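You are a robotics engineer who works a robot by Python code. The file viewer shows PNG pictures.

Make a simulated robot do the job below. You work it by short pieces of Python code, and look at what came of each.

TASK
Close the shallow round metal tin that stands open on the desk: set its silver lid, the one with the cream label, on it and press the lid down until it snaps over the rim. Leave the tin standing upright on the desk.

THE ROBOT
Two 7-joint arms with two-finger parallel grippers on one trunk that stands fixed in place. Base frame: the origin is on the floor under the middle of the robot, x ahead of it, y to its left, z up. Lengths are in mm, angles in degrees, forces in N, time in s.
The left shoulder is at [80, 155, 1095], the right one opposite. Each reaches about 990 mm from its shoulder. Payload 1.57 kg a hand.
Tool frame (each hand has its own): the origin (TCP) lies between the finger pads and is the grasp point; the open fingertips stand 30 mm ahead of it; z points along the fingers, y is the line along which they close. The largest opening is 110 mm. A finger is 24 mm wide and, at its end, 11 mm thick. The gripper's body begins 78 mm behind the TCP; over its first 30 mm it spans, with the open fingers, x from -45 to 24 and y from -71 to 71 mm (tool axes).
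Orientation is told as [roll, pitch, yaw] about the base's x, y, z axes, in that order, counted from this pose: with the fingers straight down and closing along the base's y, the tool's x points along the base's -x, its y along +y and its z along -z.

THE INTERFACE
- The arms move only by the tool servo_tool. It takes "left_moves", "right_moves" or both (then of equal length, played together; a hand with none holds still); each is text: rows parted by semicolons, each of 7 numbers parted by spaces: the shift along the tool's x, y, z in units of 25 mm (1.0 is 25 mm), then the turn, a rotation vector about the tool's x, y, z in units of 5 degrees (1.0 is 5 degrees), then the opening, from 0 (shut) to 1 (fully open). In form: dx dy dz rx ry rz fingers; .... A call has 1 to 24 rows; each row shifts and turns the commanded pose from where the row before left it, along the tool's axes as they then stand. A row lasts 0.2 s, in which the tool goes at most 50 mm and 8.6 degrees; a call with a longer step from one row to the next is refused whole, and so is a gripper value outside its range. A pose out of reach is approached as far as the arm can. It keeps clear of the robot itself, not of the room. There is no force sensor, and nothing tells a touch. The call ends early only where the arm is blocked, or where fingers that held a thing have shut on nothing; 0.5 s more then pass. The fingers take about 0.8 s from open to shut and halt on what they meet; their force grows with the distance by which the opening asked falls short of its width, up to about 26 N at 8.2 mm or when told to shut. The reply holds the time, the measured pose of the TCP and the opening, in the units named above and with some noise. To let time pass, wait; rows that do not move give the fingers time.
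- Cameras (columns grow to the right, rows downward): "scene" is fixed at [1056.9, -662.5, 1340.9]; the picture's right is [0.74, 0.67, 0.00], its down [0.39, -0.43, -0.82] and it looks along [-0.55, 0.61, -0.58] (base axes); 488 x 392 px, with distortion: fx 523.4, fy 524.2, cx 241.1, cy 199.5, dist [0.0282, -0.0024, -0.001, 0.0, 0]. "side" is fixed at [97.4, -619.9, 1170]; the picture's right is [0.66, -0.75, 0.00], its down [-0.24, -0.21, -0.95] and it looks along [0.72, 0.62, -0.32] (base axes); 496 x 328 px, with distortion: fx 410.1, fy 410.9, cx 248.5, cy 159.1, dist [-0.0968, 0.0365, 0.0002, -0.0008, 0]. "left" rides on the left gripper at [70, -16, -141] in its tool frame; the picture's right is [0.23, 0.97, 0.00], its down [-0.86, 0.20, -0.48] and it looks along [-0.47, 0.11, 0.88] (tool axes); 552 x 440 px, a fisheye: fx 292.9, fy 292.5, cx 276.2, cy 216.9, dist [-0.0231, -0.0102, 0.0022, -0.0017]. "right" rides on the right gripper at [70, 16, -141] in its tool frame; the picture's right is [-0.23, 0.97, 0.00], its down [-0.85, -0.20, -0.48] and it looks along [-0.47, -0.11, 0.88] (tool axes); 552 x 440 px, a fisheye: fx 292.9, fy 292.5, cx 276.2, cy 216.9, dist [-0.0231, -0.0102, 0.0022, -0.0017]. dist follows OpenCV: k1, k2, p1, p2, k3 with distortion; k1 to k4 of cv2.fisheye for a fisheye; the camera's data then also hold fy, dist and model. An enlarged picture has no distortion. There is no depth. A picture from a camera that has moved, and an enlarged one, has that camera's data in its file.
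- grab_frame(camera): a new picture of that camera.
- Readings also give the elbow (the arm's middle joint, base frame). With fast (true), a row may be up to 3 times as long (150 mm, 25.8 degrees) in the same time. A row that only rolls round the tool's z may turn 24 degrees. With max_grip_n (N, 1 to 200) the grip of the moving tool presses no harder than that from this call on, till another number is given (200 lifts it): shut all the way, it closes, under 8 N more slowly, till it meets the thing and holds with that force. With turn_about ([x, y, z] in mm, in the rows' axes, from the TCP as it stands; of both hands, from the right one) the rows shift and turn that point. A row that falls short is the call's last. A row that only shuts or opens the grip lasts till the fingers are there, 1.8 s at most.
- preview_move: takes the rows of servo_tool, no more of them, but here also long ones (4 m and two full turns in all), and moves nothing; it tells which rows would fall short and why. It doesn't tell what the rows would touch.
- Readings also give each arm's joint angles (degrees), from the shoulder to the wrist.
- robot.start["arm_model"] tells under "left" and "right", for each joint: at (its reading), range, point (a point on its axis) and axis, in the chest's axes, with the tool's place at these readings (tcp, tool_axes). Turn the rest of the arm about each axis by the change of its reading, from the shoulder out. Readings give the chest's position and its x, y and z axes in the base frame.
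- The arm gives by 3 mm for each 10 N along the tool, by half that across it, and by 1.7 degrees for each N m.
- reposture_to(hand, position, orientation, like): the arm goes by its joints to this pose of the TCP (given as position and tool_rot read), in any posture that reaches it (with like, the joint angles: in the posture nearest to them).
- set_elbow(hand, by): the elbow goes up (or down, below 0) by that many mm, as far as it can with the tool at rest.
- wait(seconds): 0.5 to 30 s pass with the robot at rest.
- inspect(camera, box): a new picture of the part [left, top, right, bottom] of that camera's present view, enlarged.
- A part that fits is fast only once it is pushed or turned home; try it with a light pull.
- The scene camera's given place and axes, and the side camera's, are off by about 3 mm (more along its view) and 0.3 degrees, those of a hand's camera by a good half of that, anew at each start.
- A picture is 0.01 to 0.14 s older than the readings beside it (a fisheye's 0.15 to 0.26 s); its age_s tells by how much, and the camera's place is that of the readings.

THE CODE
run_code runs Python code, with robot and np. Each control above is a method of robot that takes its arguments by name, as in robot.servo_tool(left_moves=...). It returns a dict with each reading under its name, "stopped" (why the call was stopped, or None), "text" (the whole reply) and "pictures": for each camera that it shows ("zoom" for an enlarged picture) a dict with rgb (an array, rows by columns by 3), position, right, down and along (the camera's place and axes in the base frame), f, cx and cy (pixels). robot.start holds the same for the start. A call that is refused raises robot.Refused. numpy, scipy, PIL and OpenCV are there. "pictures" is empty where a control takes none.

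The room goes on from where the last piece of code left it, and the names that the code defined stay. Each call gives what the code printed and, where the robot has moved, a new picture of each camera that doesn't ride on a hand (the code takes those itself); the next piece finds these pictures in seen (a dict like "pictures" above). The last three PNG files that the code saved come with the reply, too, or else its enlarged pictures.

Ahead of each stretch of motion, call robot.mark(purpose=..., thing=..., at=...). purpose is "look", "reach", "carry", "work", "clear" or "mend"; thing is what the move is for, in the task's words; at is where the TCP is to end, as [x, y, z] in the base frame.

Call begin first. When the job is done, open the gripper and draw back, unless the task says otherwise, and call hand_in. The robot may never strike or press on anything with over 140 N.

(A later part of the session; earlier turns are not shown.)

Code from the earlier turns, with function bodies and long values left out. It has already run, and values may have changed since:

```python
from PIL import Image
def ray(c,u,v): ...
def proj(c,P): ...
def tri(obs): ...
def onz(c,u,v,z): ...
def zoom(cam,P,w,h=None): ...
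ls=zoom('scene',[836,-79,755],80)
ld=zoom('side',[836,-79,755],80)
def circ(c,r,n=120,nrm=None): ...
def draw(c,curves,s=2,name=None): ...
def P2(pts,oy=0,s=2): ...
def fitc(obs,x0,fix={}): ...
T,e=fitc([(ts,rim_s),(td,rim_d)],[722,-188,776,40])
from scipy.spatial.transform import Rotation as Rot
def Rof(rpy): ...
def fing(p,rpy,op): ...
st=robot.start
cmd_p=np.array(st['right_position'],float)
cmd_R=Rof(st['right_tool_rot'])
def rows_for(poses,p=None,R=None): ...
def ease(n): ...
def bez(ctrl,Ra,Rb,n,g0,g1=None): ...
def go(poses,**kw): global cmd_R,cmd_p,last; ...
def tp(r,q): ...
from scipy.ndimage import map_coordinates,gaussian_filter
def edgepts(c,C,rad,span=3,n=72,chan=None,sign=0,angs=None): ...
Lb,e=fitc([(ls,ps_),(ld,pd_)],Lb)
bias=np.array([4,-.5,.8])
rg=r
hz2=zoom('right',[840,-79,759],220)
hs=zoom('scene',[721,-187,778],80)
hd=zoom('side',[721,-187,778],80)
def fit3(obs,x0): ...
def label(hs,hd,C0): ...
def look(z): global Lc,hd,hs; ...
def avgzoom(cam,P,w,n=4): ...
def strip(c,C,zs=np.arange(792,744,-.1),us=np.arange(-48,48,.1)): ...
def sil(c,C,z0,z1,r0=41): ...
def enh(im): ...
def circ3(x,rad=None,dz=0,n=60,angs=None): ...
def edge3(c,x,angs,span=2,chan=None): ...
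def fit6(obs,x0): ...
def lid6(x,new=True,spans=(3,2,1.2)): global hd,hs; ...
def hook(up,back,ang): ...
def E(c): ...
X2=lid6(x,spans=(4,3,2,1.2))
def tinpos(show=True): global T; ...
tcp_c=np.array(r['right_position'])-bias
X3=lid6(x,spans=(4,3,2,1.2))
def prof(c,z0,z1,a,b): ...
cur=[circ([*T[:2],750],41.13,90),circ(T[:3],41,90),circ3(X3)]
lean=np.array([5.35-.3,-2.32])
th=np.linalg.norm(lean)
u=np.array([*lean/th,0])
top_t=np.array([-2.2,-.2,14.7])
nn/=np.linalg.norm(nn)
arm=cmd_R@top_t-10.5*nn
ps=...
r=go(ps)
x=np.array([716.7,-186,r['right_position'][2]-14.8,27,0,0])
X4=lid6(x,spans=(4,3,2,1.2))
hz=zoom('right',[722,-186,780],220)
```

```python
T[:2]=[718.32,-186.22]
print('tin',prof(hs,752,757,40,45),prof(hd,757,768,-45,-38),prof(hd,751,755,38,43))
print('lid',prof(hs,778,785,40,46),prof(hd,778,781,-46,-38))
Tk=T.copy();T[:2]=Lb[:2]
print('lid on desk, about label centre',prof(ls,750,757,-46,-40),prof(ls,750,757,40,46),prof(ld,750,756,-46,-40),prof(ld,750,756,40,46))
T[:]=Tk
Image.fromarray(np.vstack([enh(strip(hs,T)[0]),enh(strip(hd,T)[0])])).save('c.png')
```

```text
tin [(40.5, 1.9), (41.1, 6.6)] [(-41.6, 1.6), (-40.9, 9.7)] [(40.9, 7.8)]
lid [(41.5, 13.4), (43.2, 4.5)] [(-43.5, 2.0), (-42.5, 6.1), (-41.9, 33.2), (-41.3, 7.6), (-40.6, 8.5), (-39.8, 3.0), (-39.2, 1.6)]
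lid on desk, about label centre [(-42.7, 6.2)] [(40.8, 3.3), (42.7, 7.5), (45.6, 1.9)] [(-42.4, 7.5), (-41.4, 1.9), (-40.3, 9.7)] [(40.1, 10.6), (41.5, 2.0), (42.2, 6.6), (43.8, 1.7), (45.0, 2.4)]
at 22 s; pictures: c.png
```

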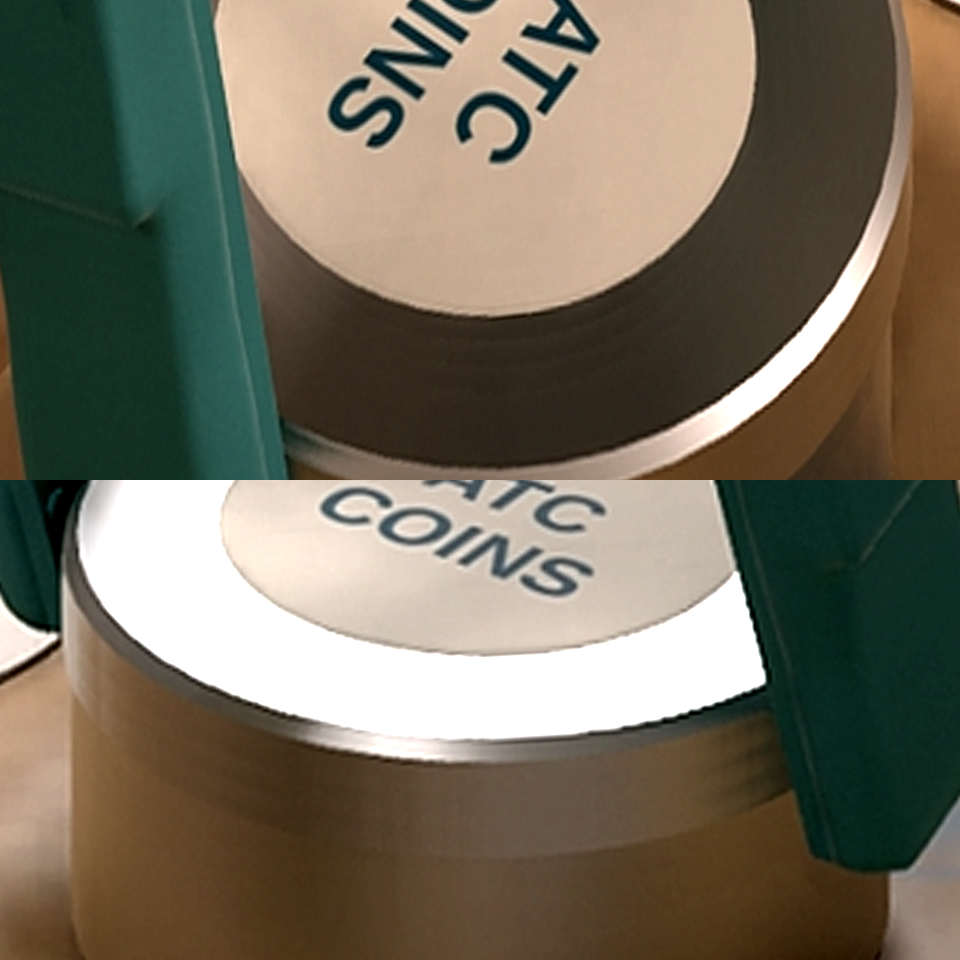

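```python
robot.mark(purpose='reach',thing='top of the lid, to press it',at=[721.0,-186.5,826.0])
p1=cmd_p+[.8,-.45,3.7];Rb=cmd_R.copy()
ps=[(cmd_p+[.5,-.3,2.3],Rb,.6),(p1,Rb,.6),(p1,Rb,.6),(p1,Rb,.92)]
Rv=Rof([-.1,0,0.1])
tip0=p1+30*Rb[:,2];tip1=np.array([720.8,-187.8,794.5])
w=Rot.from_matrix(Rb.T@Rv).as_rotvec()
for s,z,gq in[(0,4,.92),(.08,13,.92),(.25,22,.92),(.5,28,.8),(.75,30,.55),(.93,30,.42),(1,tip1[2]-tip0[2],.42)]:
    Q=Rb@Rot.from_rotvec(w*s).as_matrix();t=tip0+(tip1-tip0)*s;t[2]=tip0[2]+z
    ps.append((t-30*Q[:,2],Q,gq))
print(tip0,tip1,robot.preview_move(right_moves=rows_for(ps))['text'])
r=go(ps)
X5=lid6(X4)
print('tin',prof(hs,752,757,-45,-38),prof(hs,752,757,38,45),prof(hd,757,768,-45,-38),prof(hd,751,768,38,45))
print('lid',prof(hs,778,785,-46,-40),prof(hs,778,785,40,46),prof(hd,778,785,-46,-40),prof(hd,778,785,40,46))
```

```text
[ 724.69626166 -189.55455073  771.18661964] [ 720.8 -187.8  794.5] every row is in reach
cmd [ 720.8 -187.7  824.5] stopped None 24.6 [719.5, -186.9, 824.8] [0.0, -0.2, 0.2] 45.9 [3.4, 56.7, 0.3, 74.7, -12.7, 48.4, 5.0]
top [ 719.4  -186.51  787.99] lean [0.29 0.09] err 0.2 mouth [ 719.35 -186.52  777.49]
s ([(-41.1, 3.0), (41.3, 8.7)], array([0.815, 0.579, 0.   ]))
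d ([(-40.8, 10.0), (41.0, 18.7)], array([ 0.573, -0.82 ,  0.   ]))
tin [(-41.1, 1.7)] [(40.8, 2.6), (41.3, 9.1), (41.8, 1.7)] [(-41.5, 1.5), (-40.8, 11.9)] [(40.3, 2.9), (41.0, 20.6), (41.6, 2.3)]
lid [(-42.2, 2.4), (-40.6, 11.0)] [(41.9, 10.5), (43.5, 10.0)] [(-42.2, 3.0), (-41.5, 22.4), (-40.3, 5.6)] [(40.6, 8.5), (41.5, 15.0), (42.7, 6.0), (43.3, 17.6), (43.9, 2.2)]
at 25 s; pictures: scene, side, a.png, b.png
```

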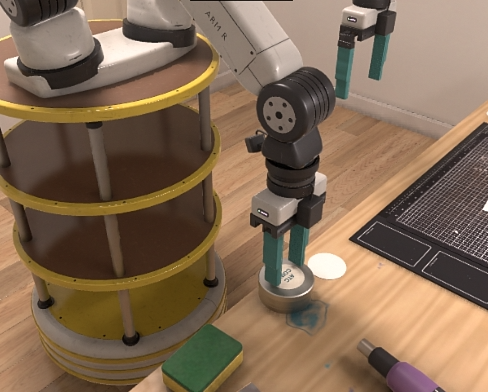

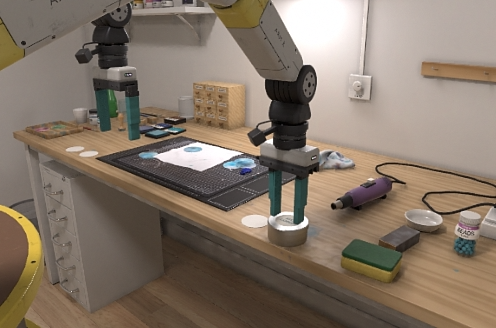

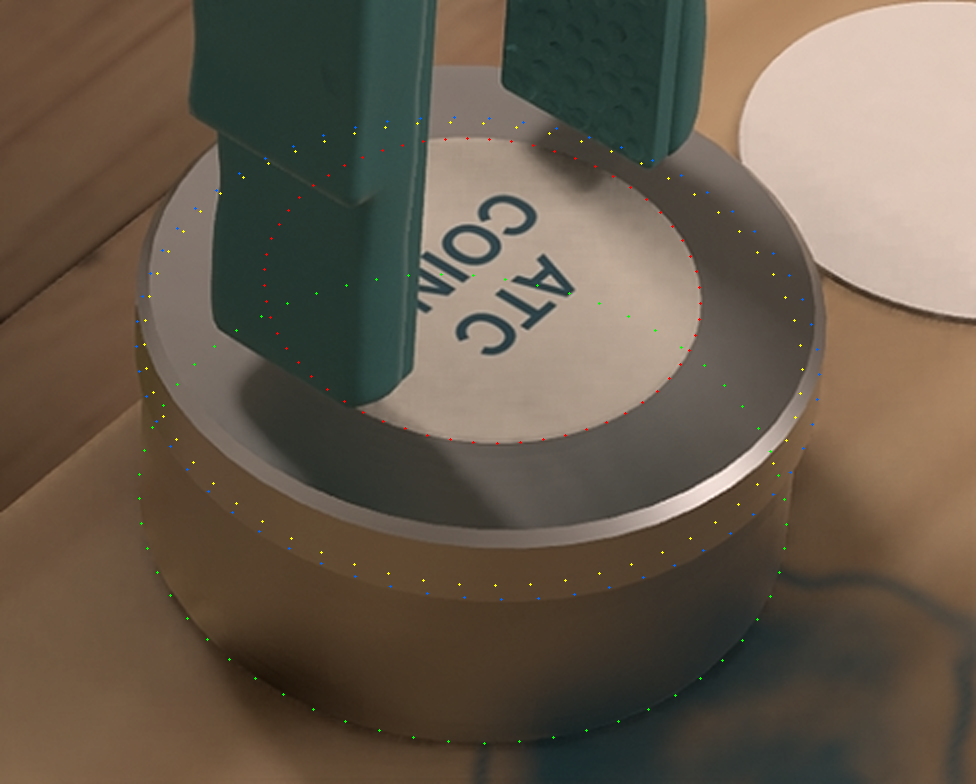

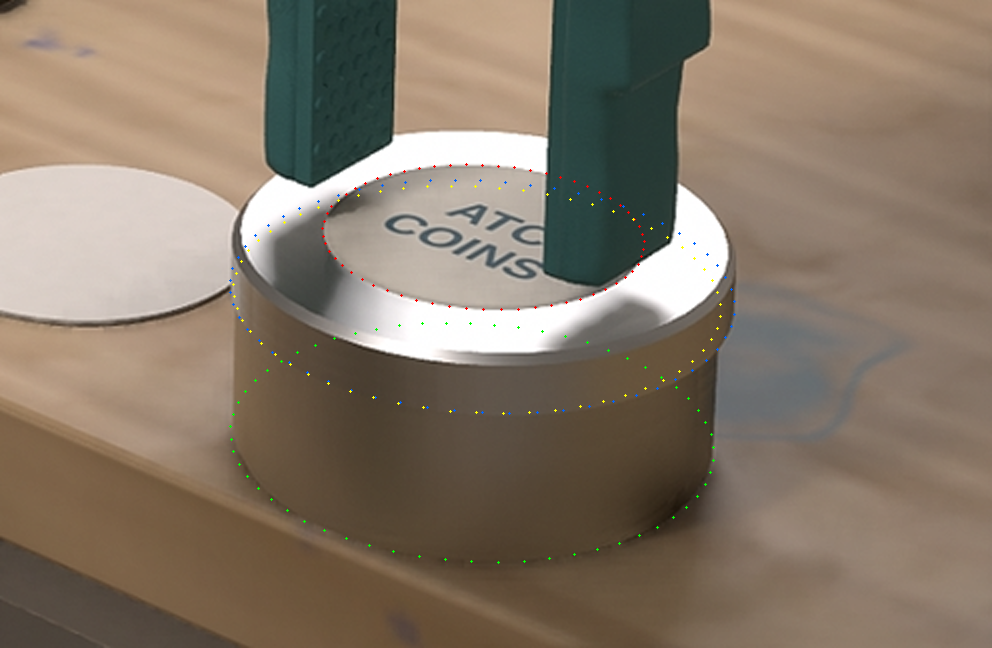

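```python
robot.mark(purpose='work',thing='press the lid down until it snaps over the rim',at=[721.0,-186.8,811.0])
b=cmd_p+[.7,0,0]
r=go([(b-[0,0,z],Rv,.42) for z in(3.5,7,10.5,14,17.5,20.5,23,24)])
x=X5.copy();x[2]=r['right_position'][2]-30.6
X6=lid6(x)
def outl(z):
    print('tin',prof(hs,752,757,-45,-38),prof(hs,752,757,38,45),prof(hd,755,765,-45,-38),prof(hd,751,765,38,45))
    print('lid',prof(hs,z-10,z-3,-46,-40),prof(hs,z-10,z-3,40,46),prof(hd,z-10,z-3,-46,-40),prof(hd,z-10,z-3,40,46))
outl(X6[2])
```

```text
cmd [ 721.5 -187.7  800.5] stopped None 26.2 [720.9, -186.4, 818.3] [0.0, -0.1, 0.2] 45.9 [3.4, 58.1, 0.3, 73.4, -12.6, 48.4, 4.9]
top [ 720.29 -186.45  787.43] lean [ 0.7  -0.04] err 0.15 mouth [ 720.17 -186.44  776.93]
s ([(-40.7, 2.9), (41.8, 5.3)], array([0.815, 0.579, 0.   ]))
d ([(-40.5, 10.4), (41.3, 19.1)], array([ 0.573, -0.82 ,  0.   ]))
tin [(-40.7, 2.2)] [(41.3, 2.5), (41.8, 7.4)] [(-40.5, 11.8)] [(40.7, 3.2), (41.3, 21.9), (41.9, 2.6)]
lid [(-41.6, 4.0), (-41.2, 2.9)] [(42.7, 11.5), (43.8, 2.5), (44.2, 12.5), (44.7, 1.9)] [(-41.7, 2.4), (-41.0, 20.7)] [(40.0, 4.4), (41.9, 13.0), (43.2, 4.4), (43.8, 17.0), (44.3, 2.7)]
at 26 s; pictures: scene, side, a.png, b.png
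```

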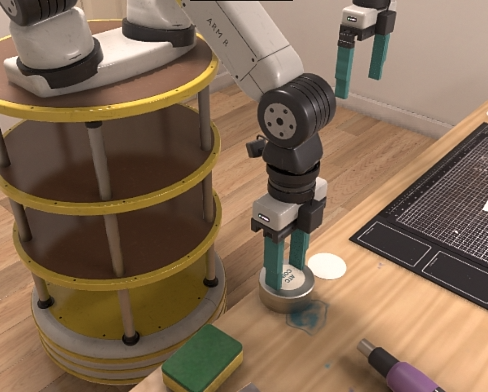

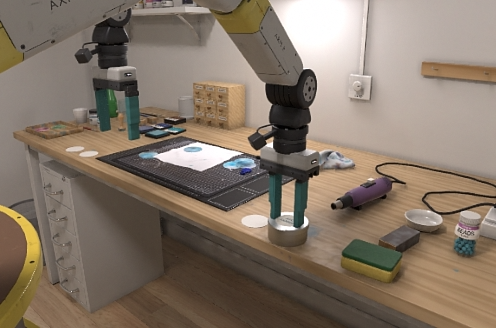

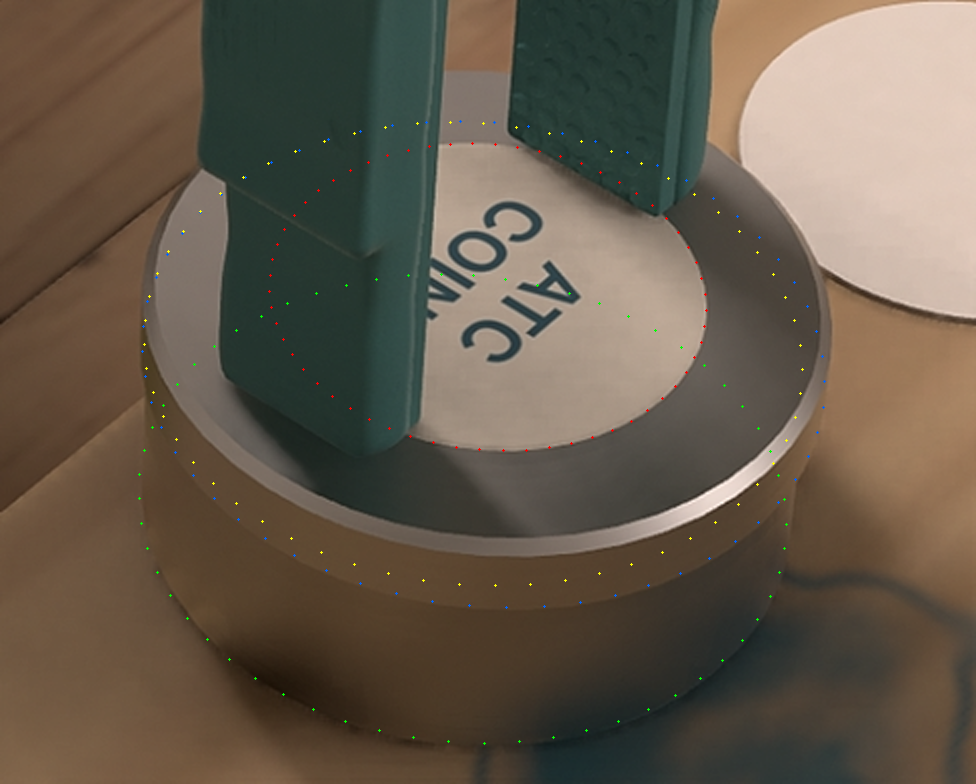

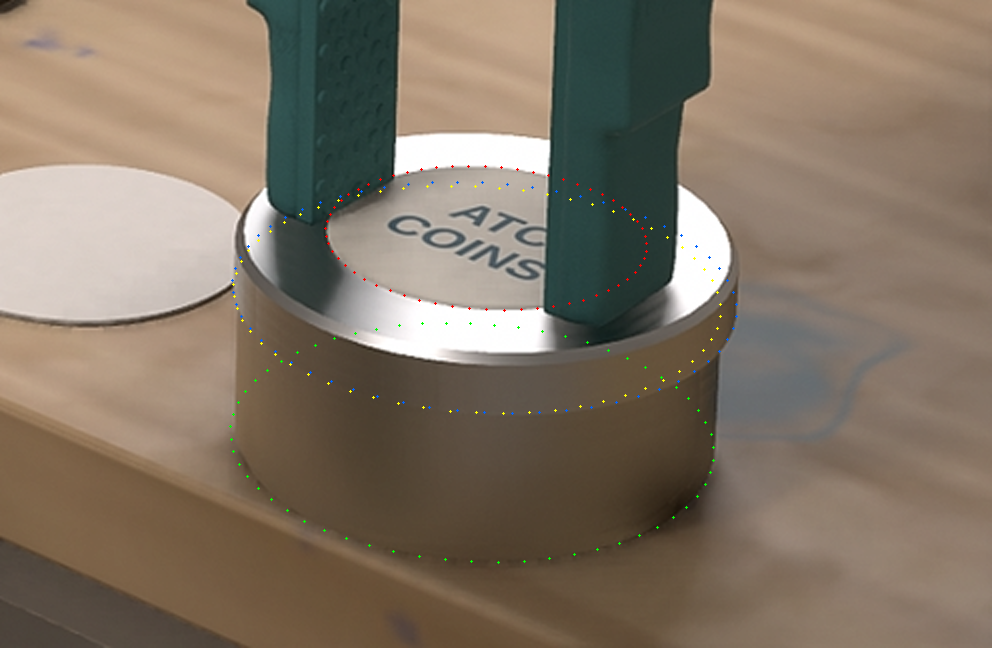

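```python
robot.mark(purpose='work',thing='slide the lid to the centre and press it over the rim',at=[719.5,-186.0,811.0])
b=cmd_p.copy();v=np.array([-.96,.28,0])
r=go([(b+v*4*s+np.array([0,0,2.5])*s,Rv,.42) for s in ease(5)])
x=X6.copy();x[2]=r['right_position'][2]-30.8;x[:2]+=v[:2]
X7=lid6(x);outl(X7[2])
```

```text
cmd [ 717.7 -186.6  803. ] stopped None 27.3 [721.0, -186.2, 818.5] [-0.2, -0.8, 0.1] 45.9 [3.3, 57.6, 0.1, 74.4, -12.7, 47.3, 5.2]
top [ 720.77 -186.28  787.58] lean [0.33 0.13] err 0.12 mouth [ 720.71 -186.31  777.08]
s ([(-40.4, 2.6), (42.2, 5.8)], array([0.815, 0.579, 0.   ]))
d ([(-40.3, 9.8), (41.4, 18.3)], array([ 0.573, -0.82 ,  0.   ]))
tin [(-40.4, 1.8)] [(41.6, 2.1), (42.2, 8.2), (42.7, 1.7)] [(-40.9, 2.7), (-40.3, 12.2)] [(40.8, 3.7), (41.4, 21.4), (42.0, 2.6)]
lid [(-41.0, 3.3)] [(43.2, 13.0), (43.7, 1.6), (44.3, 2.3), (44.8, 11.6), (45.2, 2.2)] [(-41.5, 4.5), (-40.8, 22.4)] [(40.0, 4.5), (41.9, 11.5), (43.3, 5.2), (43.9, 19.8), (44.4, 3.0)]
at 27 s; pictures: scene, side, a.png, b.png
```

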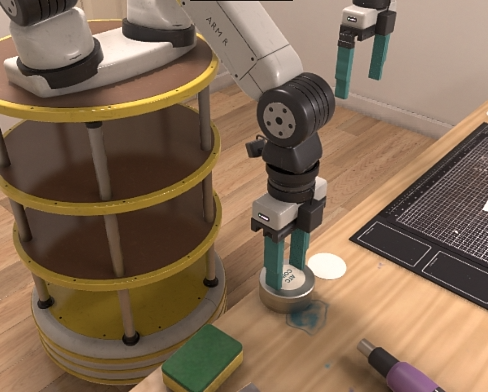

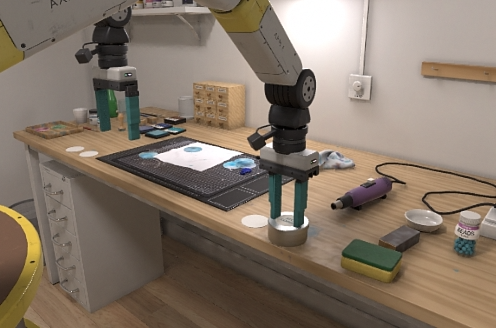

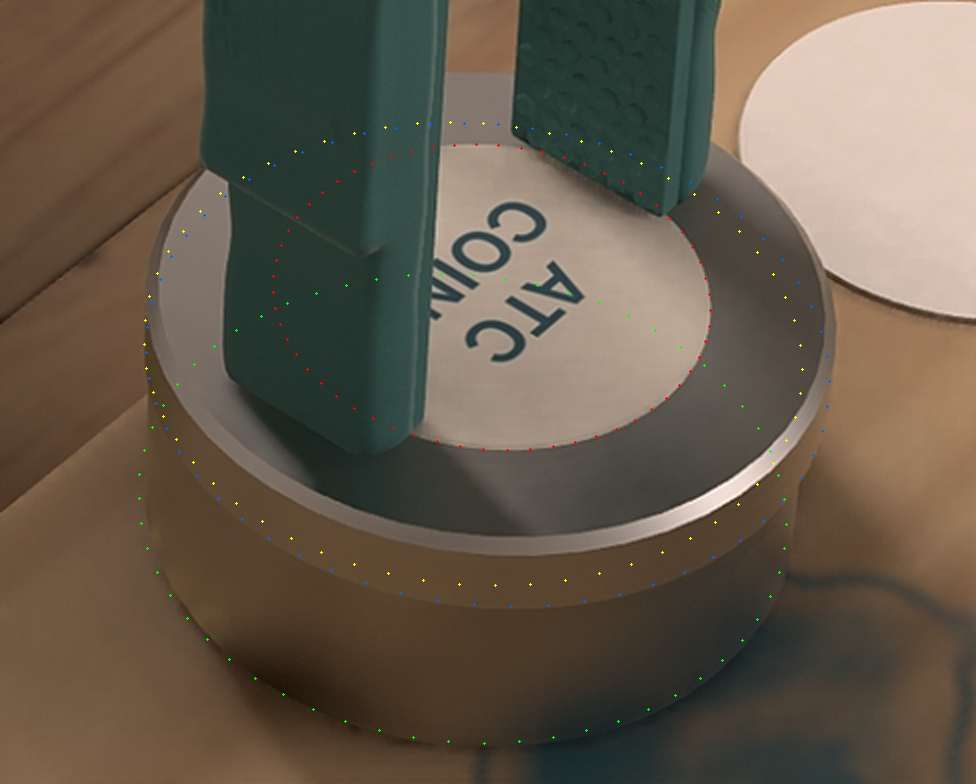

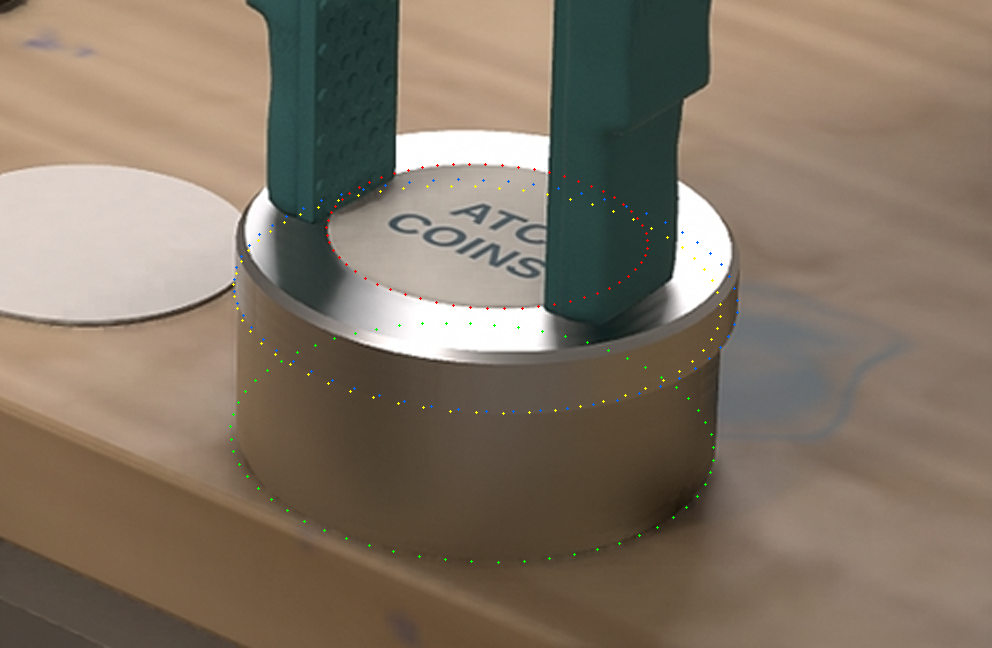

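```python
b=cmd_p.copy()
r=go([(b+np.array([0,0,7])*s,Rv,.42) for s in(.2,.55,.87,1,1)])
x=X7.copy();x[:2]+=v[:2]
X8=lid6(x);outl(X8[2])
```

```text
cmd [ 717.7 -186.6  810. ] stopped None 28.4 [718.5, -185.2, 819.3] [-0.2, -0.8, 0.2] 45.9 [3.2, 57.1, 0.1, 75.3, -12.7, 46.9, 5.2]
top [ 718.62 -185.81  787.87] lean [0.11 0.07] err 0.19 mouth [ 718.6  -185.82  777.37]
s ([(-41.7, 3.7), (40.7, 9.1)], array([0.815, 0.579, 0.   ]))
d ([(-41.8, 11.7), (40.1, 19.5)], array([ 0.573, -0.82 ,  0.   ]))
tin [(-41.6, 3.3)] [(40.2, 2.5), (40.7, 10.3), (41.2, 2.6)] [(-41.8, 12.6)] [(39.4, 2.6), (40.1, 21.4), (40.7, 3.3)]
lid [(-42.5, 4.0), (-42.0, 4.0), (-40.8, 7.9)] [(41.4, 9.5), (43.2, 10.7)] [(-43.0, 3.2), (-42.4, 30.0), (-41.3, 4.9), (-40.6, 10.7)] [(40.5, 14.0), (41.7, 4.7), (42.4, 13.6), (43.1, 2.0)]
at 28 s; pictures: scene, side, a.png, b.png
```

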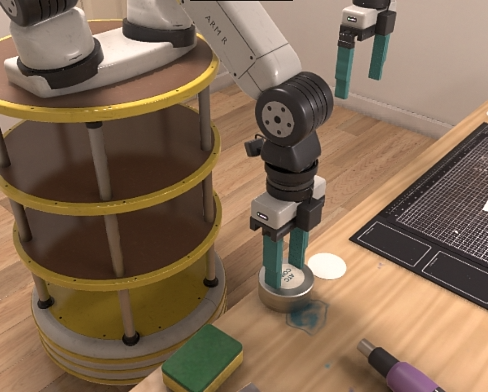

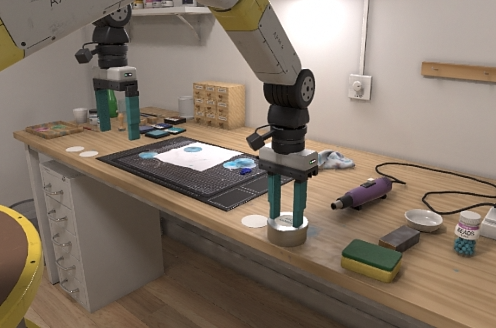

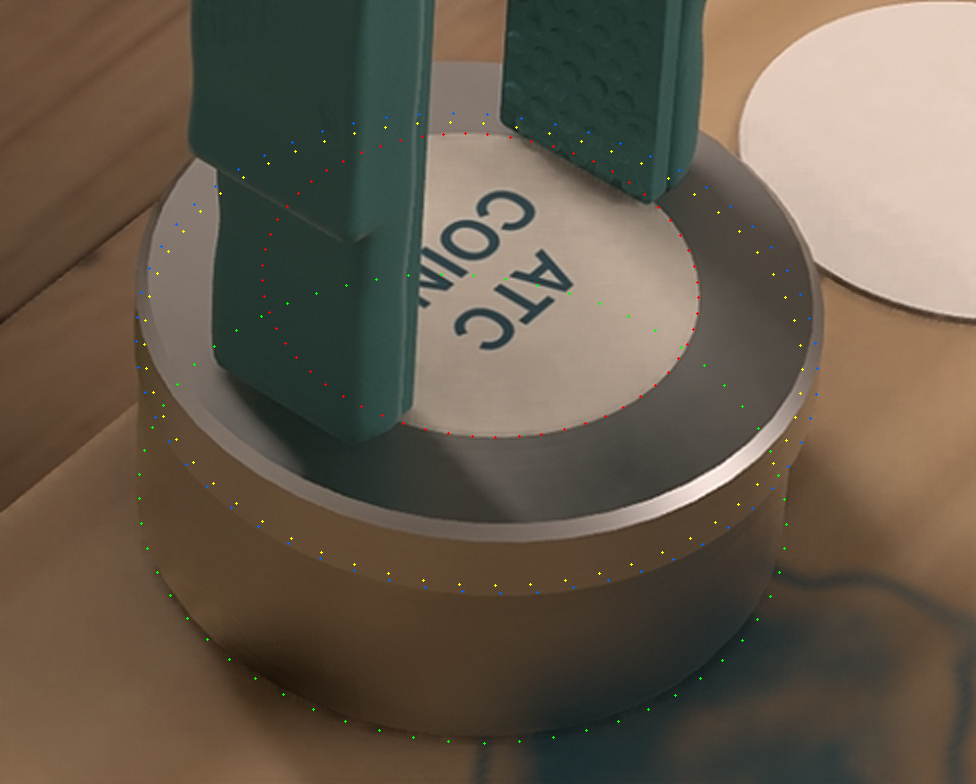

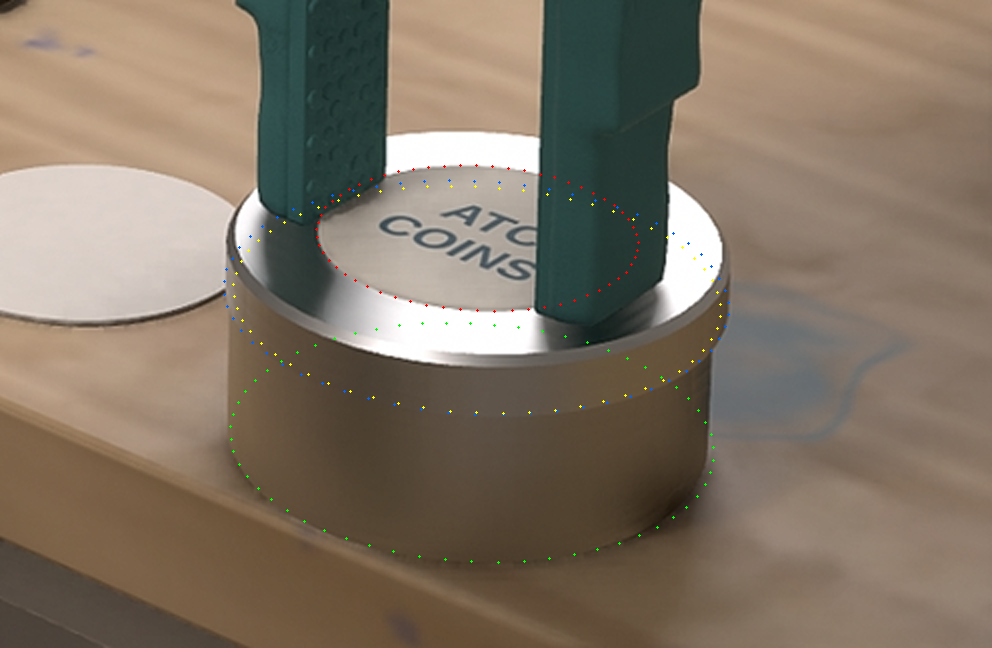

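```python
robot.mark(purpose='mend',thing='silver lid, to centre it on the rim',at=[725.5,-186.0,828.0])
b=cmd_p.copy()
ps=[(b+[1.5,-.2,3.5],Rv,.42),(b+[4.5,-.4,5],Rv,.42),(b+[7.5,-.6,6],Rv,.42),(b+[8,-.6,9],Rv,.42),(b+[8,-.6,15],Rv,.42)]
def Ryaw(a): return Rot.from_euler('z',a,degrees=True).as_matrix()@Rv
for a,z,gq in[(5,19,.55),(13.4,20,.7),(21.8,20,.85),(30.2,20,1),(38.6,20,1),(47,20,1),(55.4,20,1),(63.8,19,1),(72,18,1),(78,17,1)]:
    ps.append((b+[8,-.6,z],Ryaw(a),gq))
print(robot.preview_move(right_moves=rows_for(ps))['text'])
r=go(ps)
x=X8.copy();x[:2]+=[6.3,-.4];T[:2]=[723.7,-186.1]
X9=lid6(x,spans=(4,3,2,1.2));outl(X9[2])
hz=zoom('right',[728,-186,788],260);draw(hz,[],name='c.png');
```

```text
every row is in reach
cmd [ 725.7 -187.2  827. ] stopped None 31.8 [723.7, -186.2, 830.3] [0.1, -0.2, 78.2] 110.2 [12.5, 58.3, 17.1, 73.1, -29.9, 53.0, -62.8]
top [ 722.   -186.41  788.04] lean [ 0.35 -0.02] err 0.1 mouth [ 721.93 -186.41  777.54]
s ([(-43.6, 2.2), (38.3, 1.8)], array([0.819, 0.573, 0.   ]))
d ([(-42.8, 10.7), (39.3, 19.9)], array([ 0.569, -0.822,  0.   ]))
tin [] [(38.3, 2.1)] [(-42.8, 11.9)] [(38.7, 3.0), (39.3, 21.8), (39.9, 2.9)]
lid [(-44.4, 3.7), (-44.0, 3.5), (-42.6, 14.4)] [(41.6, 1.7)] [(-41.4, 3.3), (-40.9, 3.8)] [(41.2, 4.0), (41.9, 12.0), (42.5, 2.2)]
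at 32 s; pictures: scene, side, a.png, b.png, c.png
```

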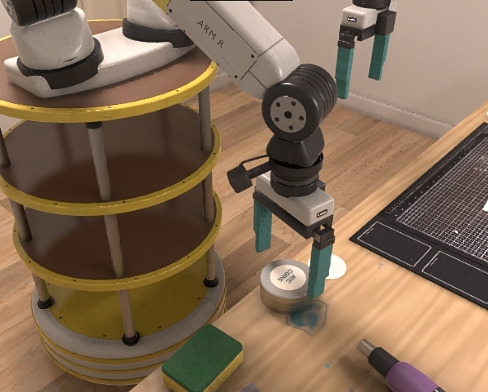

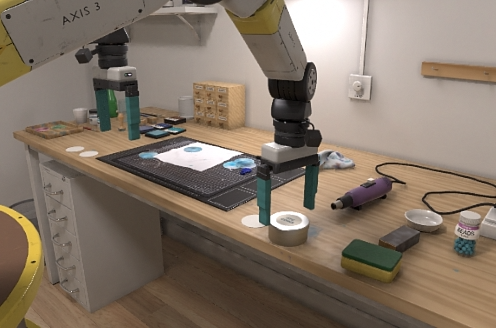

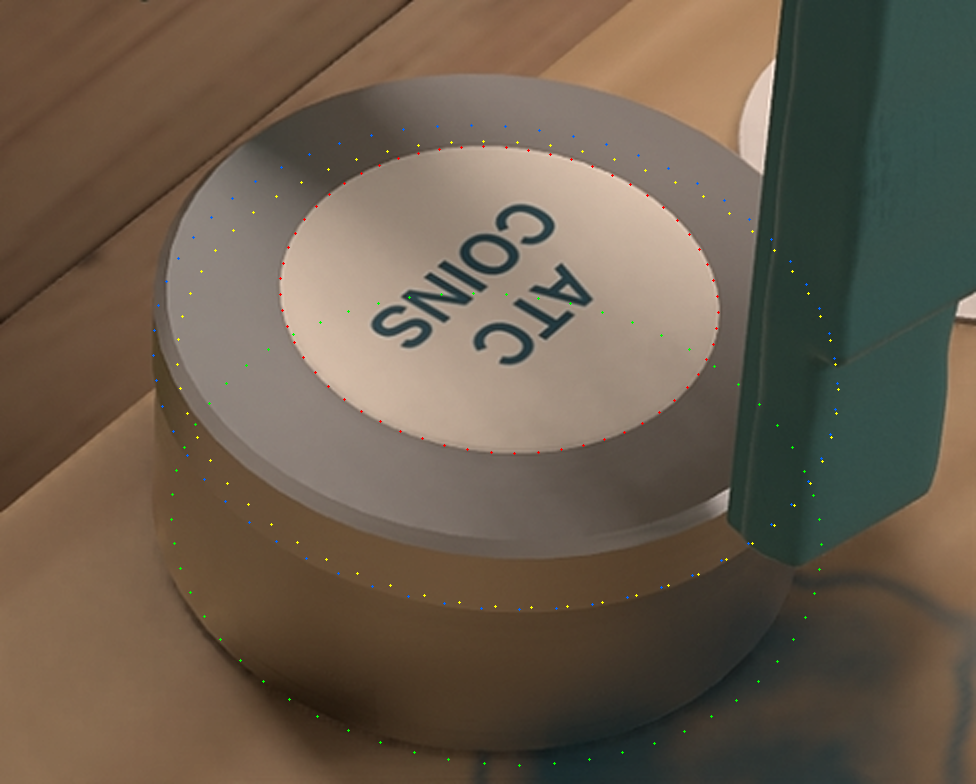

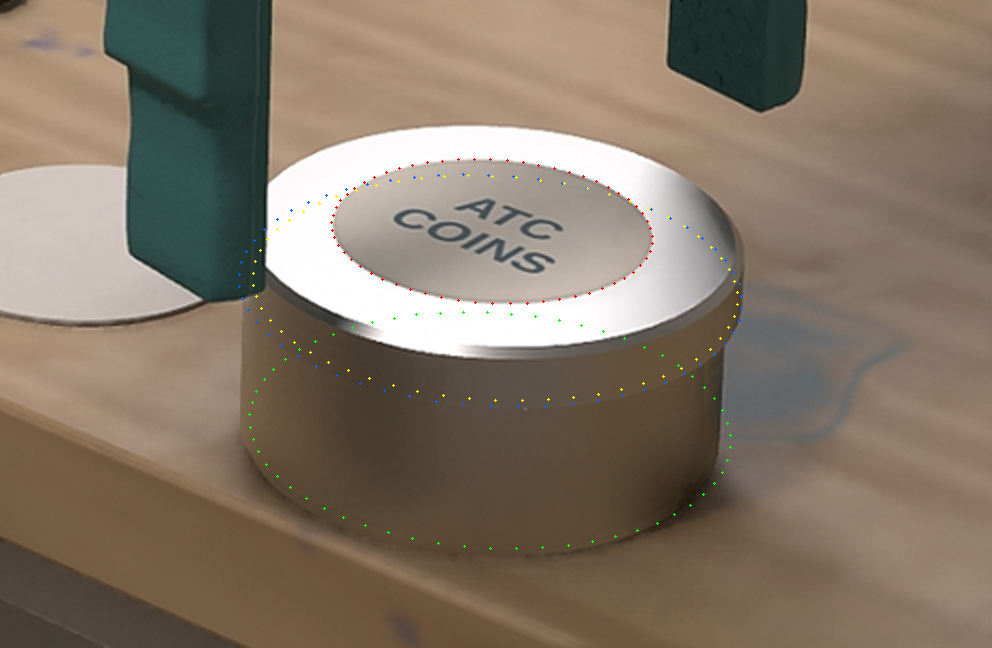

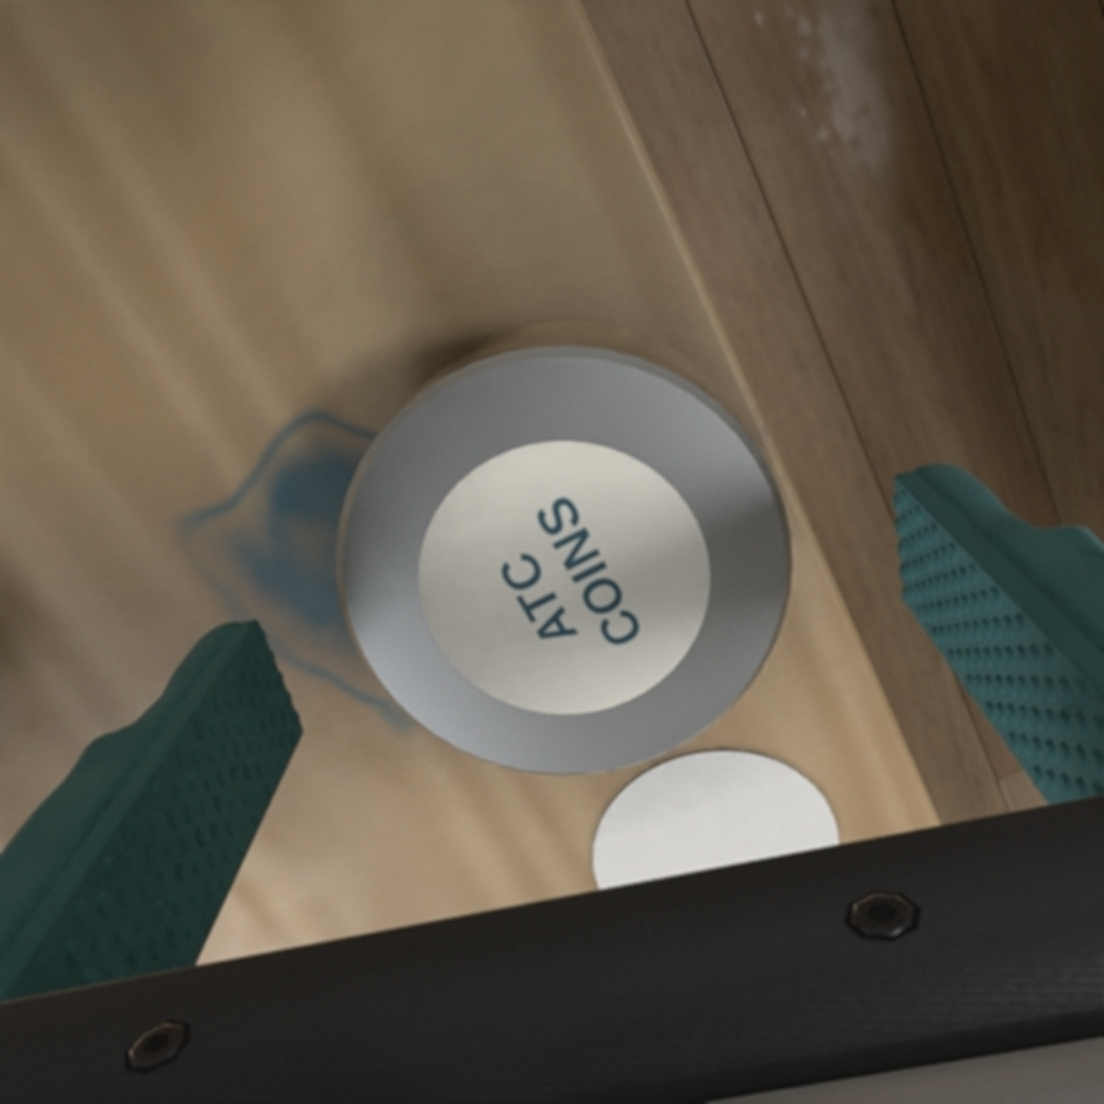

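```python
T[:2]=[720.7,-186.1];outl(788)
hs9,hd9=hs,hd
b=cmd_p.copy();e=b+[-1.4,.4,-19.3]
robot.mark(purpose='mend',thing='silver lid, to centre it on the rim',at=[722.3,-185.8,811.0])
ps=bez([b,b+[-1.4,.4,-6],e],cmd_R,Ryaw(72),4,.94)
r=go(ps+[ps[-1]])
X10=lid6(X9,spans=(2,1.2));outl(788)
def inhand(c,rd,guess):
    R=Rof(rd['right_tool_rot']);p=np.array(rd['right_position'])
    x=np.array([*guess,27,0,0]);A=np.arange(0,360,4)
    for sp in(4,2.5,1.5):
        pts=edge3(c,x,A,sp);y,e=fitc([(c,pts)],x[:4],dict(r=27));x[:3]=y[:3]
    print('cam in tool',(R.T@(c['position']-p)).round(2),'label in tool',(R.T@(x[:3]-p)).round(2),round(e,2));return x
hz=zoom('right',[726,-186,788],260)
xh=inhand(hz,r,X10[:3]+bias);inhand(hz2,rg,[837.5,-82,761.7])
draw(hz,[circ3(xh)],name='c.png');
```

```text
tin [(-41.3, 1.7), (-40.7, 1.6)] [(40.8, 2.1)] [(-40.9, 11.9)] [(40.3, 3.2), (40.9, 21.8), (41.5, 2.8)]
lid [(-42.1, 2.7), (-40.8, 2.0), (-40.3, 18.3)] [(43.6, 2.1), (44.2, 2.3)] [] [(40.0, 2.9), (40.4, 2.8), (40.6, 2.7), (41.3, 3.1), (42.8, 4.0), (43.5, 13.4), (44.1, 2.6)]
cmd [ 724.3 -186.8  807.7] stopped None 32.9 [724.5, -185.3, 810.1] [-0.1, 0.1, 72.3] 103.2 [11.6, 59.9, 15.1, 72.9, -29.2, 51.1, -57.1]
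top [ 721.96 -186.45  788.06] lean [ 0.34 -0.01] err 0.12 mouth [ 721.9  -186.45  777.56]
s ([(-41.4, 3.1), (39.9, 0.2)], array([0.817, 0.577, 0.   ]))
d ([(-41.0, 5.6), (40.9, 18.8)], array([ 0.571, -0.821,  0.   ]))
tin [(-41.4, 1.7), (-40.8, 1.5)] [] [(-40.5, 1.9), (-38.9, 2.1), (-38.3, 13.3)] [(40.3, 3.0), (40.9, 20.3), (41.5, 2.7)]
lid [(-42.1, 2.9), (-40.8, 1.8), (-40.3, 17.2)] [] [(-41.2, 1.5)] [(40.1, 3.2), (40.4, 3.3), (41.2, 3.4), (42.8, 4.2), (43.5, 12.9), (44.1, 2.4)]
cam in tool [  70.09   16.3  -142.01] label in tool [ 0.69 -2.96 21.54] 0.1
cam in tool [  69.21   18.99 -141.33] label in tool [-2.77  2.93 22.69] 0.03
at 33 s; pictures: scene, side, a.png, b.png, c.png
```

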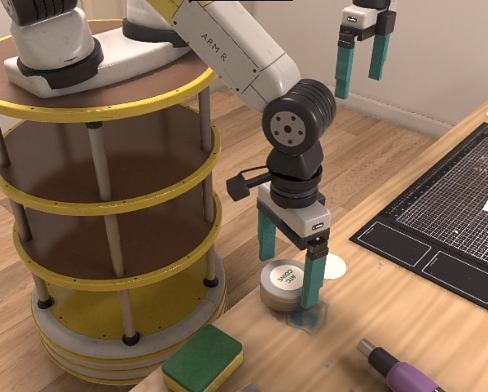

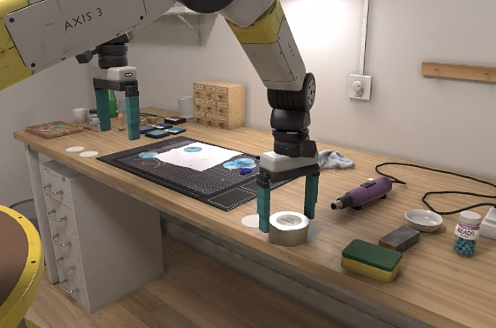

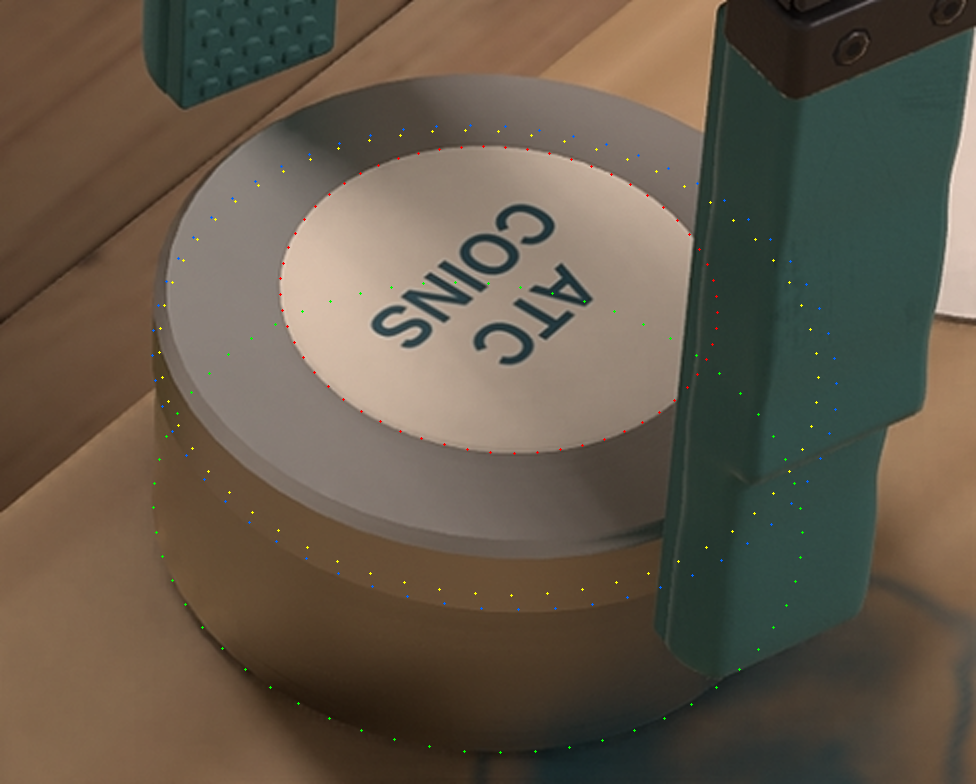

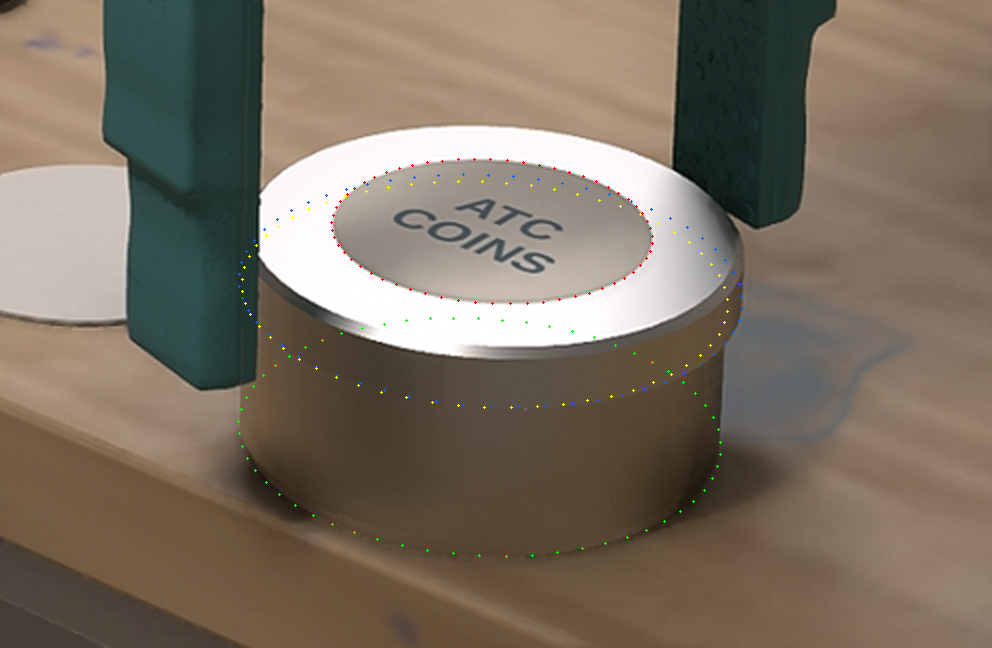

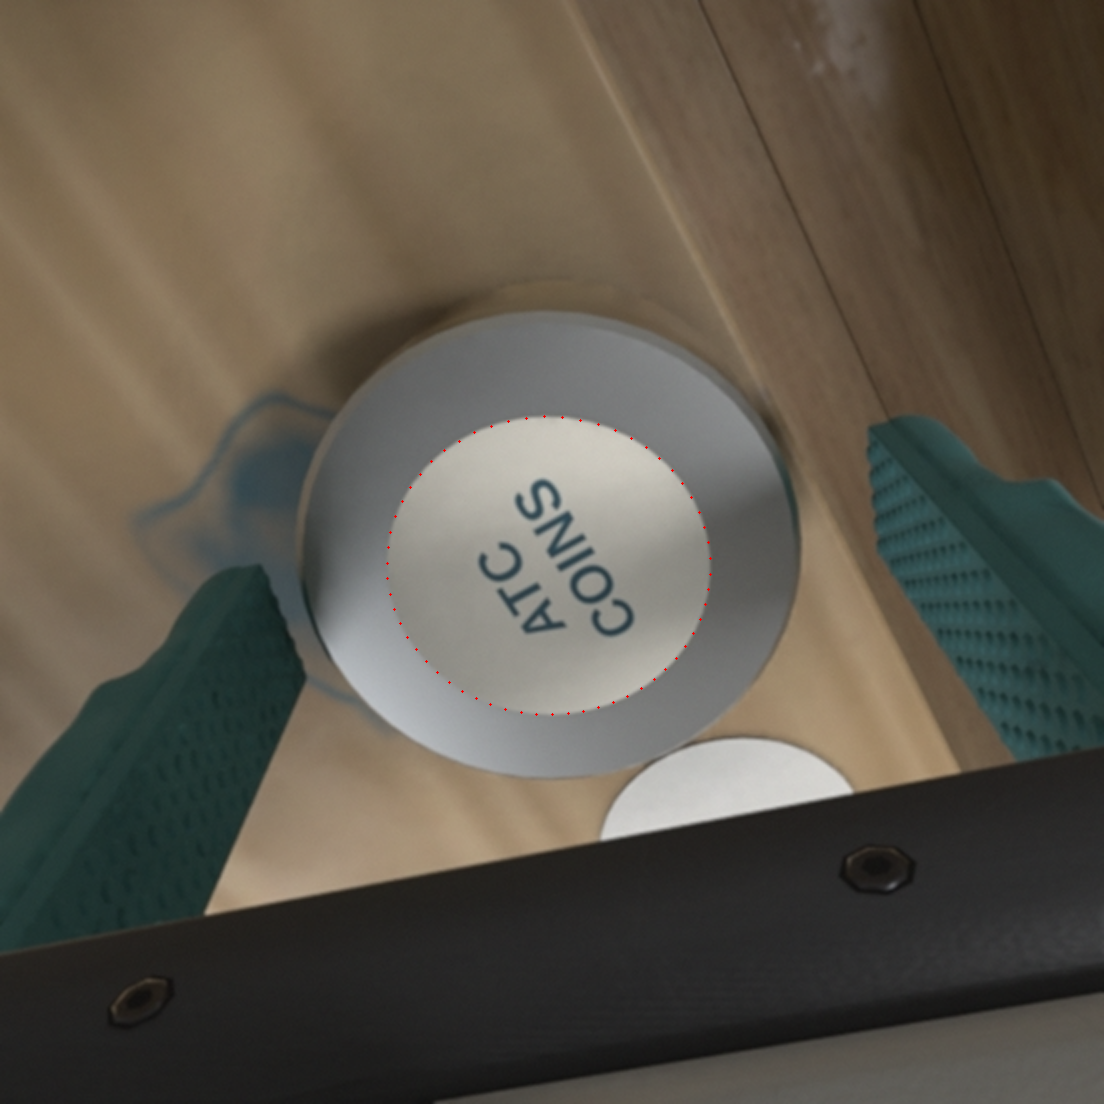

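```python
c0=st['pictures']['right'];Mc=np.array([c0['right'],c0['down'],c0['along']])@Rof(st['right_tool_rot'])
def intool(c,P): return Mc.T@(np.array([c['right'],c['down'],c['along']])@(P-c['position']))+[70,16,-141]
yg=intool(hz2,inhand(hz2,rg,[837.5,-82,761.7])[:3]);yn=intool(hz,xh[:3]);print(yg,yn)
off=yg[1]-yn[1];op=2*(off-1.3+44.6)+.1;print(off,op)
r=go([(cmd_p.copy(),cmd_R,op/110)])
X11=lid6(X10,spans=(3,2,1.2));outl(788)
hz=zoom('right',[726,-186,788],260)
xh=inhand(hz,r,X11[:3]+bias);print(intool(hz,xh[:3]),hz['position'])
draw(hz,[circ3(xh)],name='c.png');
```

```text
cam in tool [  69.21   18.99 -141.33] label in tool [-2.77  2.93 22.69] 0.03
[-2.08243734  0.26456072 23.00187151] [ 0.43521442 -3.2458725  22.48577893]
3.510433219496777 93.72086643899355
cmd [ 724.3 -186.8  807.7] stopped None 33.6 [724.0, -185.4, 810.1] [-0.1, -0.3, 72.4] 94.0 [11.9, 59.6, 15.3, 73.5, -29.1, 50.4, -57.2]
top [ 720.66 -186.22  788.08] lean [0.36 0.02] err 0.13 mouth [ 720.6  -186.22  777.58]
s ([(-41.6, 2.8), (43.6, 0.3)], array([0.817, 0.577, 0.   ]))
d ([(-41.4, 7.9), (40.5, 18.2)], array([ 0.571, -0.821,  0.   ]))
tin [(-41.6, 1.9)] [] [(-45.0, 1.6), (-41.4, 2.7)] [(40.0, 3.6), (40.5, 20.7), (41.2, 2.3)]
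lid [(-42.9, 3.1), (-42.6, 3.1), (-41.1, 14.3)] [] [(-44.4, 1.9)] [(40.6, 4.9), (41.3, 2.9), (42.0, 4.4), (42.6, 16.3), (43.1, 2.6)]
cam in tool [  68.55   17.75 -140.19] label in tool [-0.8  -1.26 21.88] 0.1
[ 0.76182401 -2.16030888 21.2207398 ] [ 685.9 -246.   949.9]
at 34 s; pictures: scene, side, a.png, b.png, c.png
```

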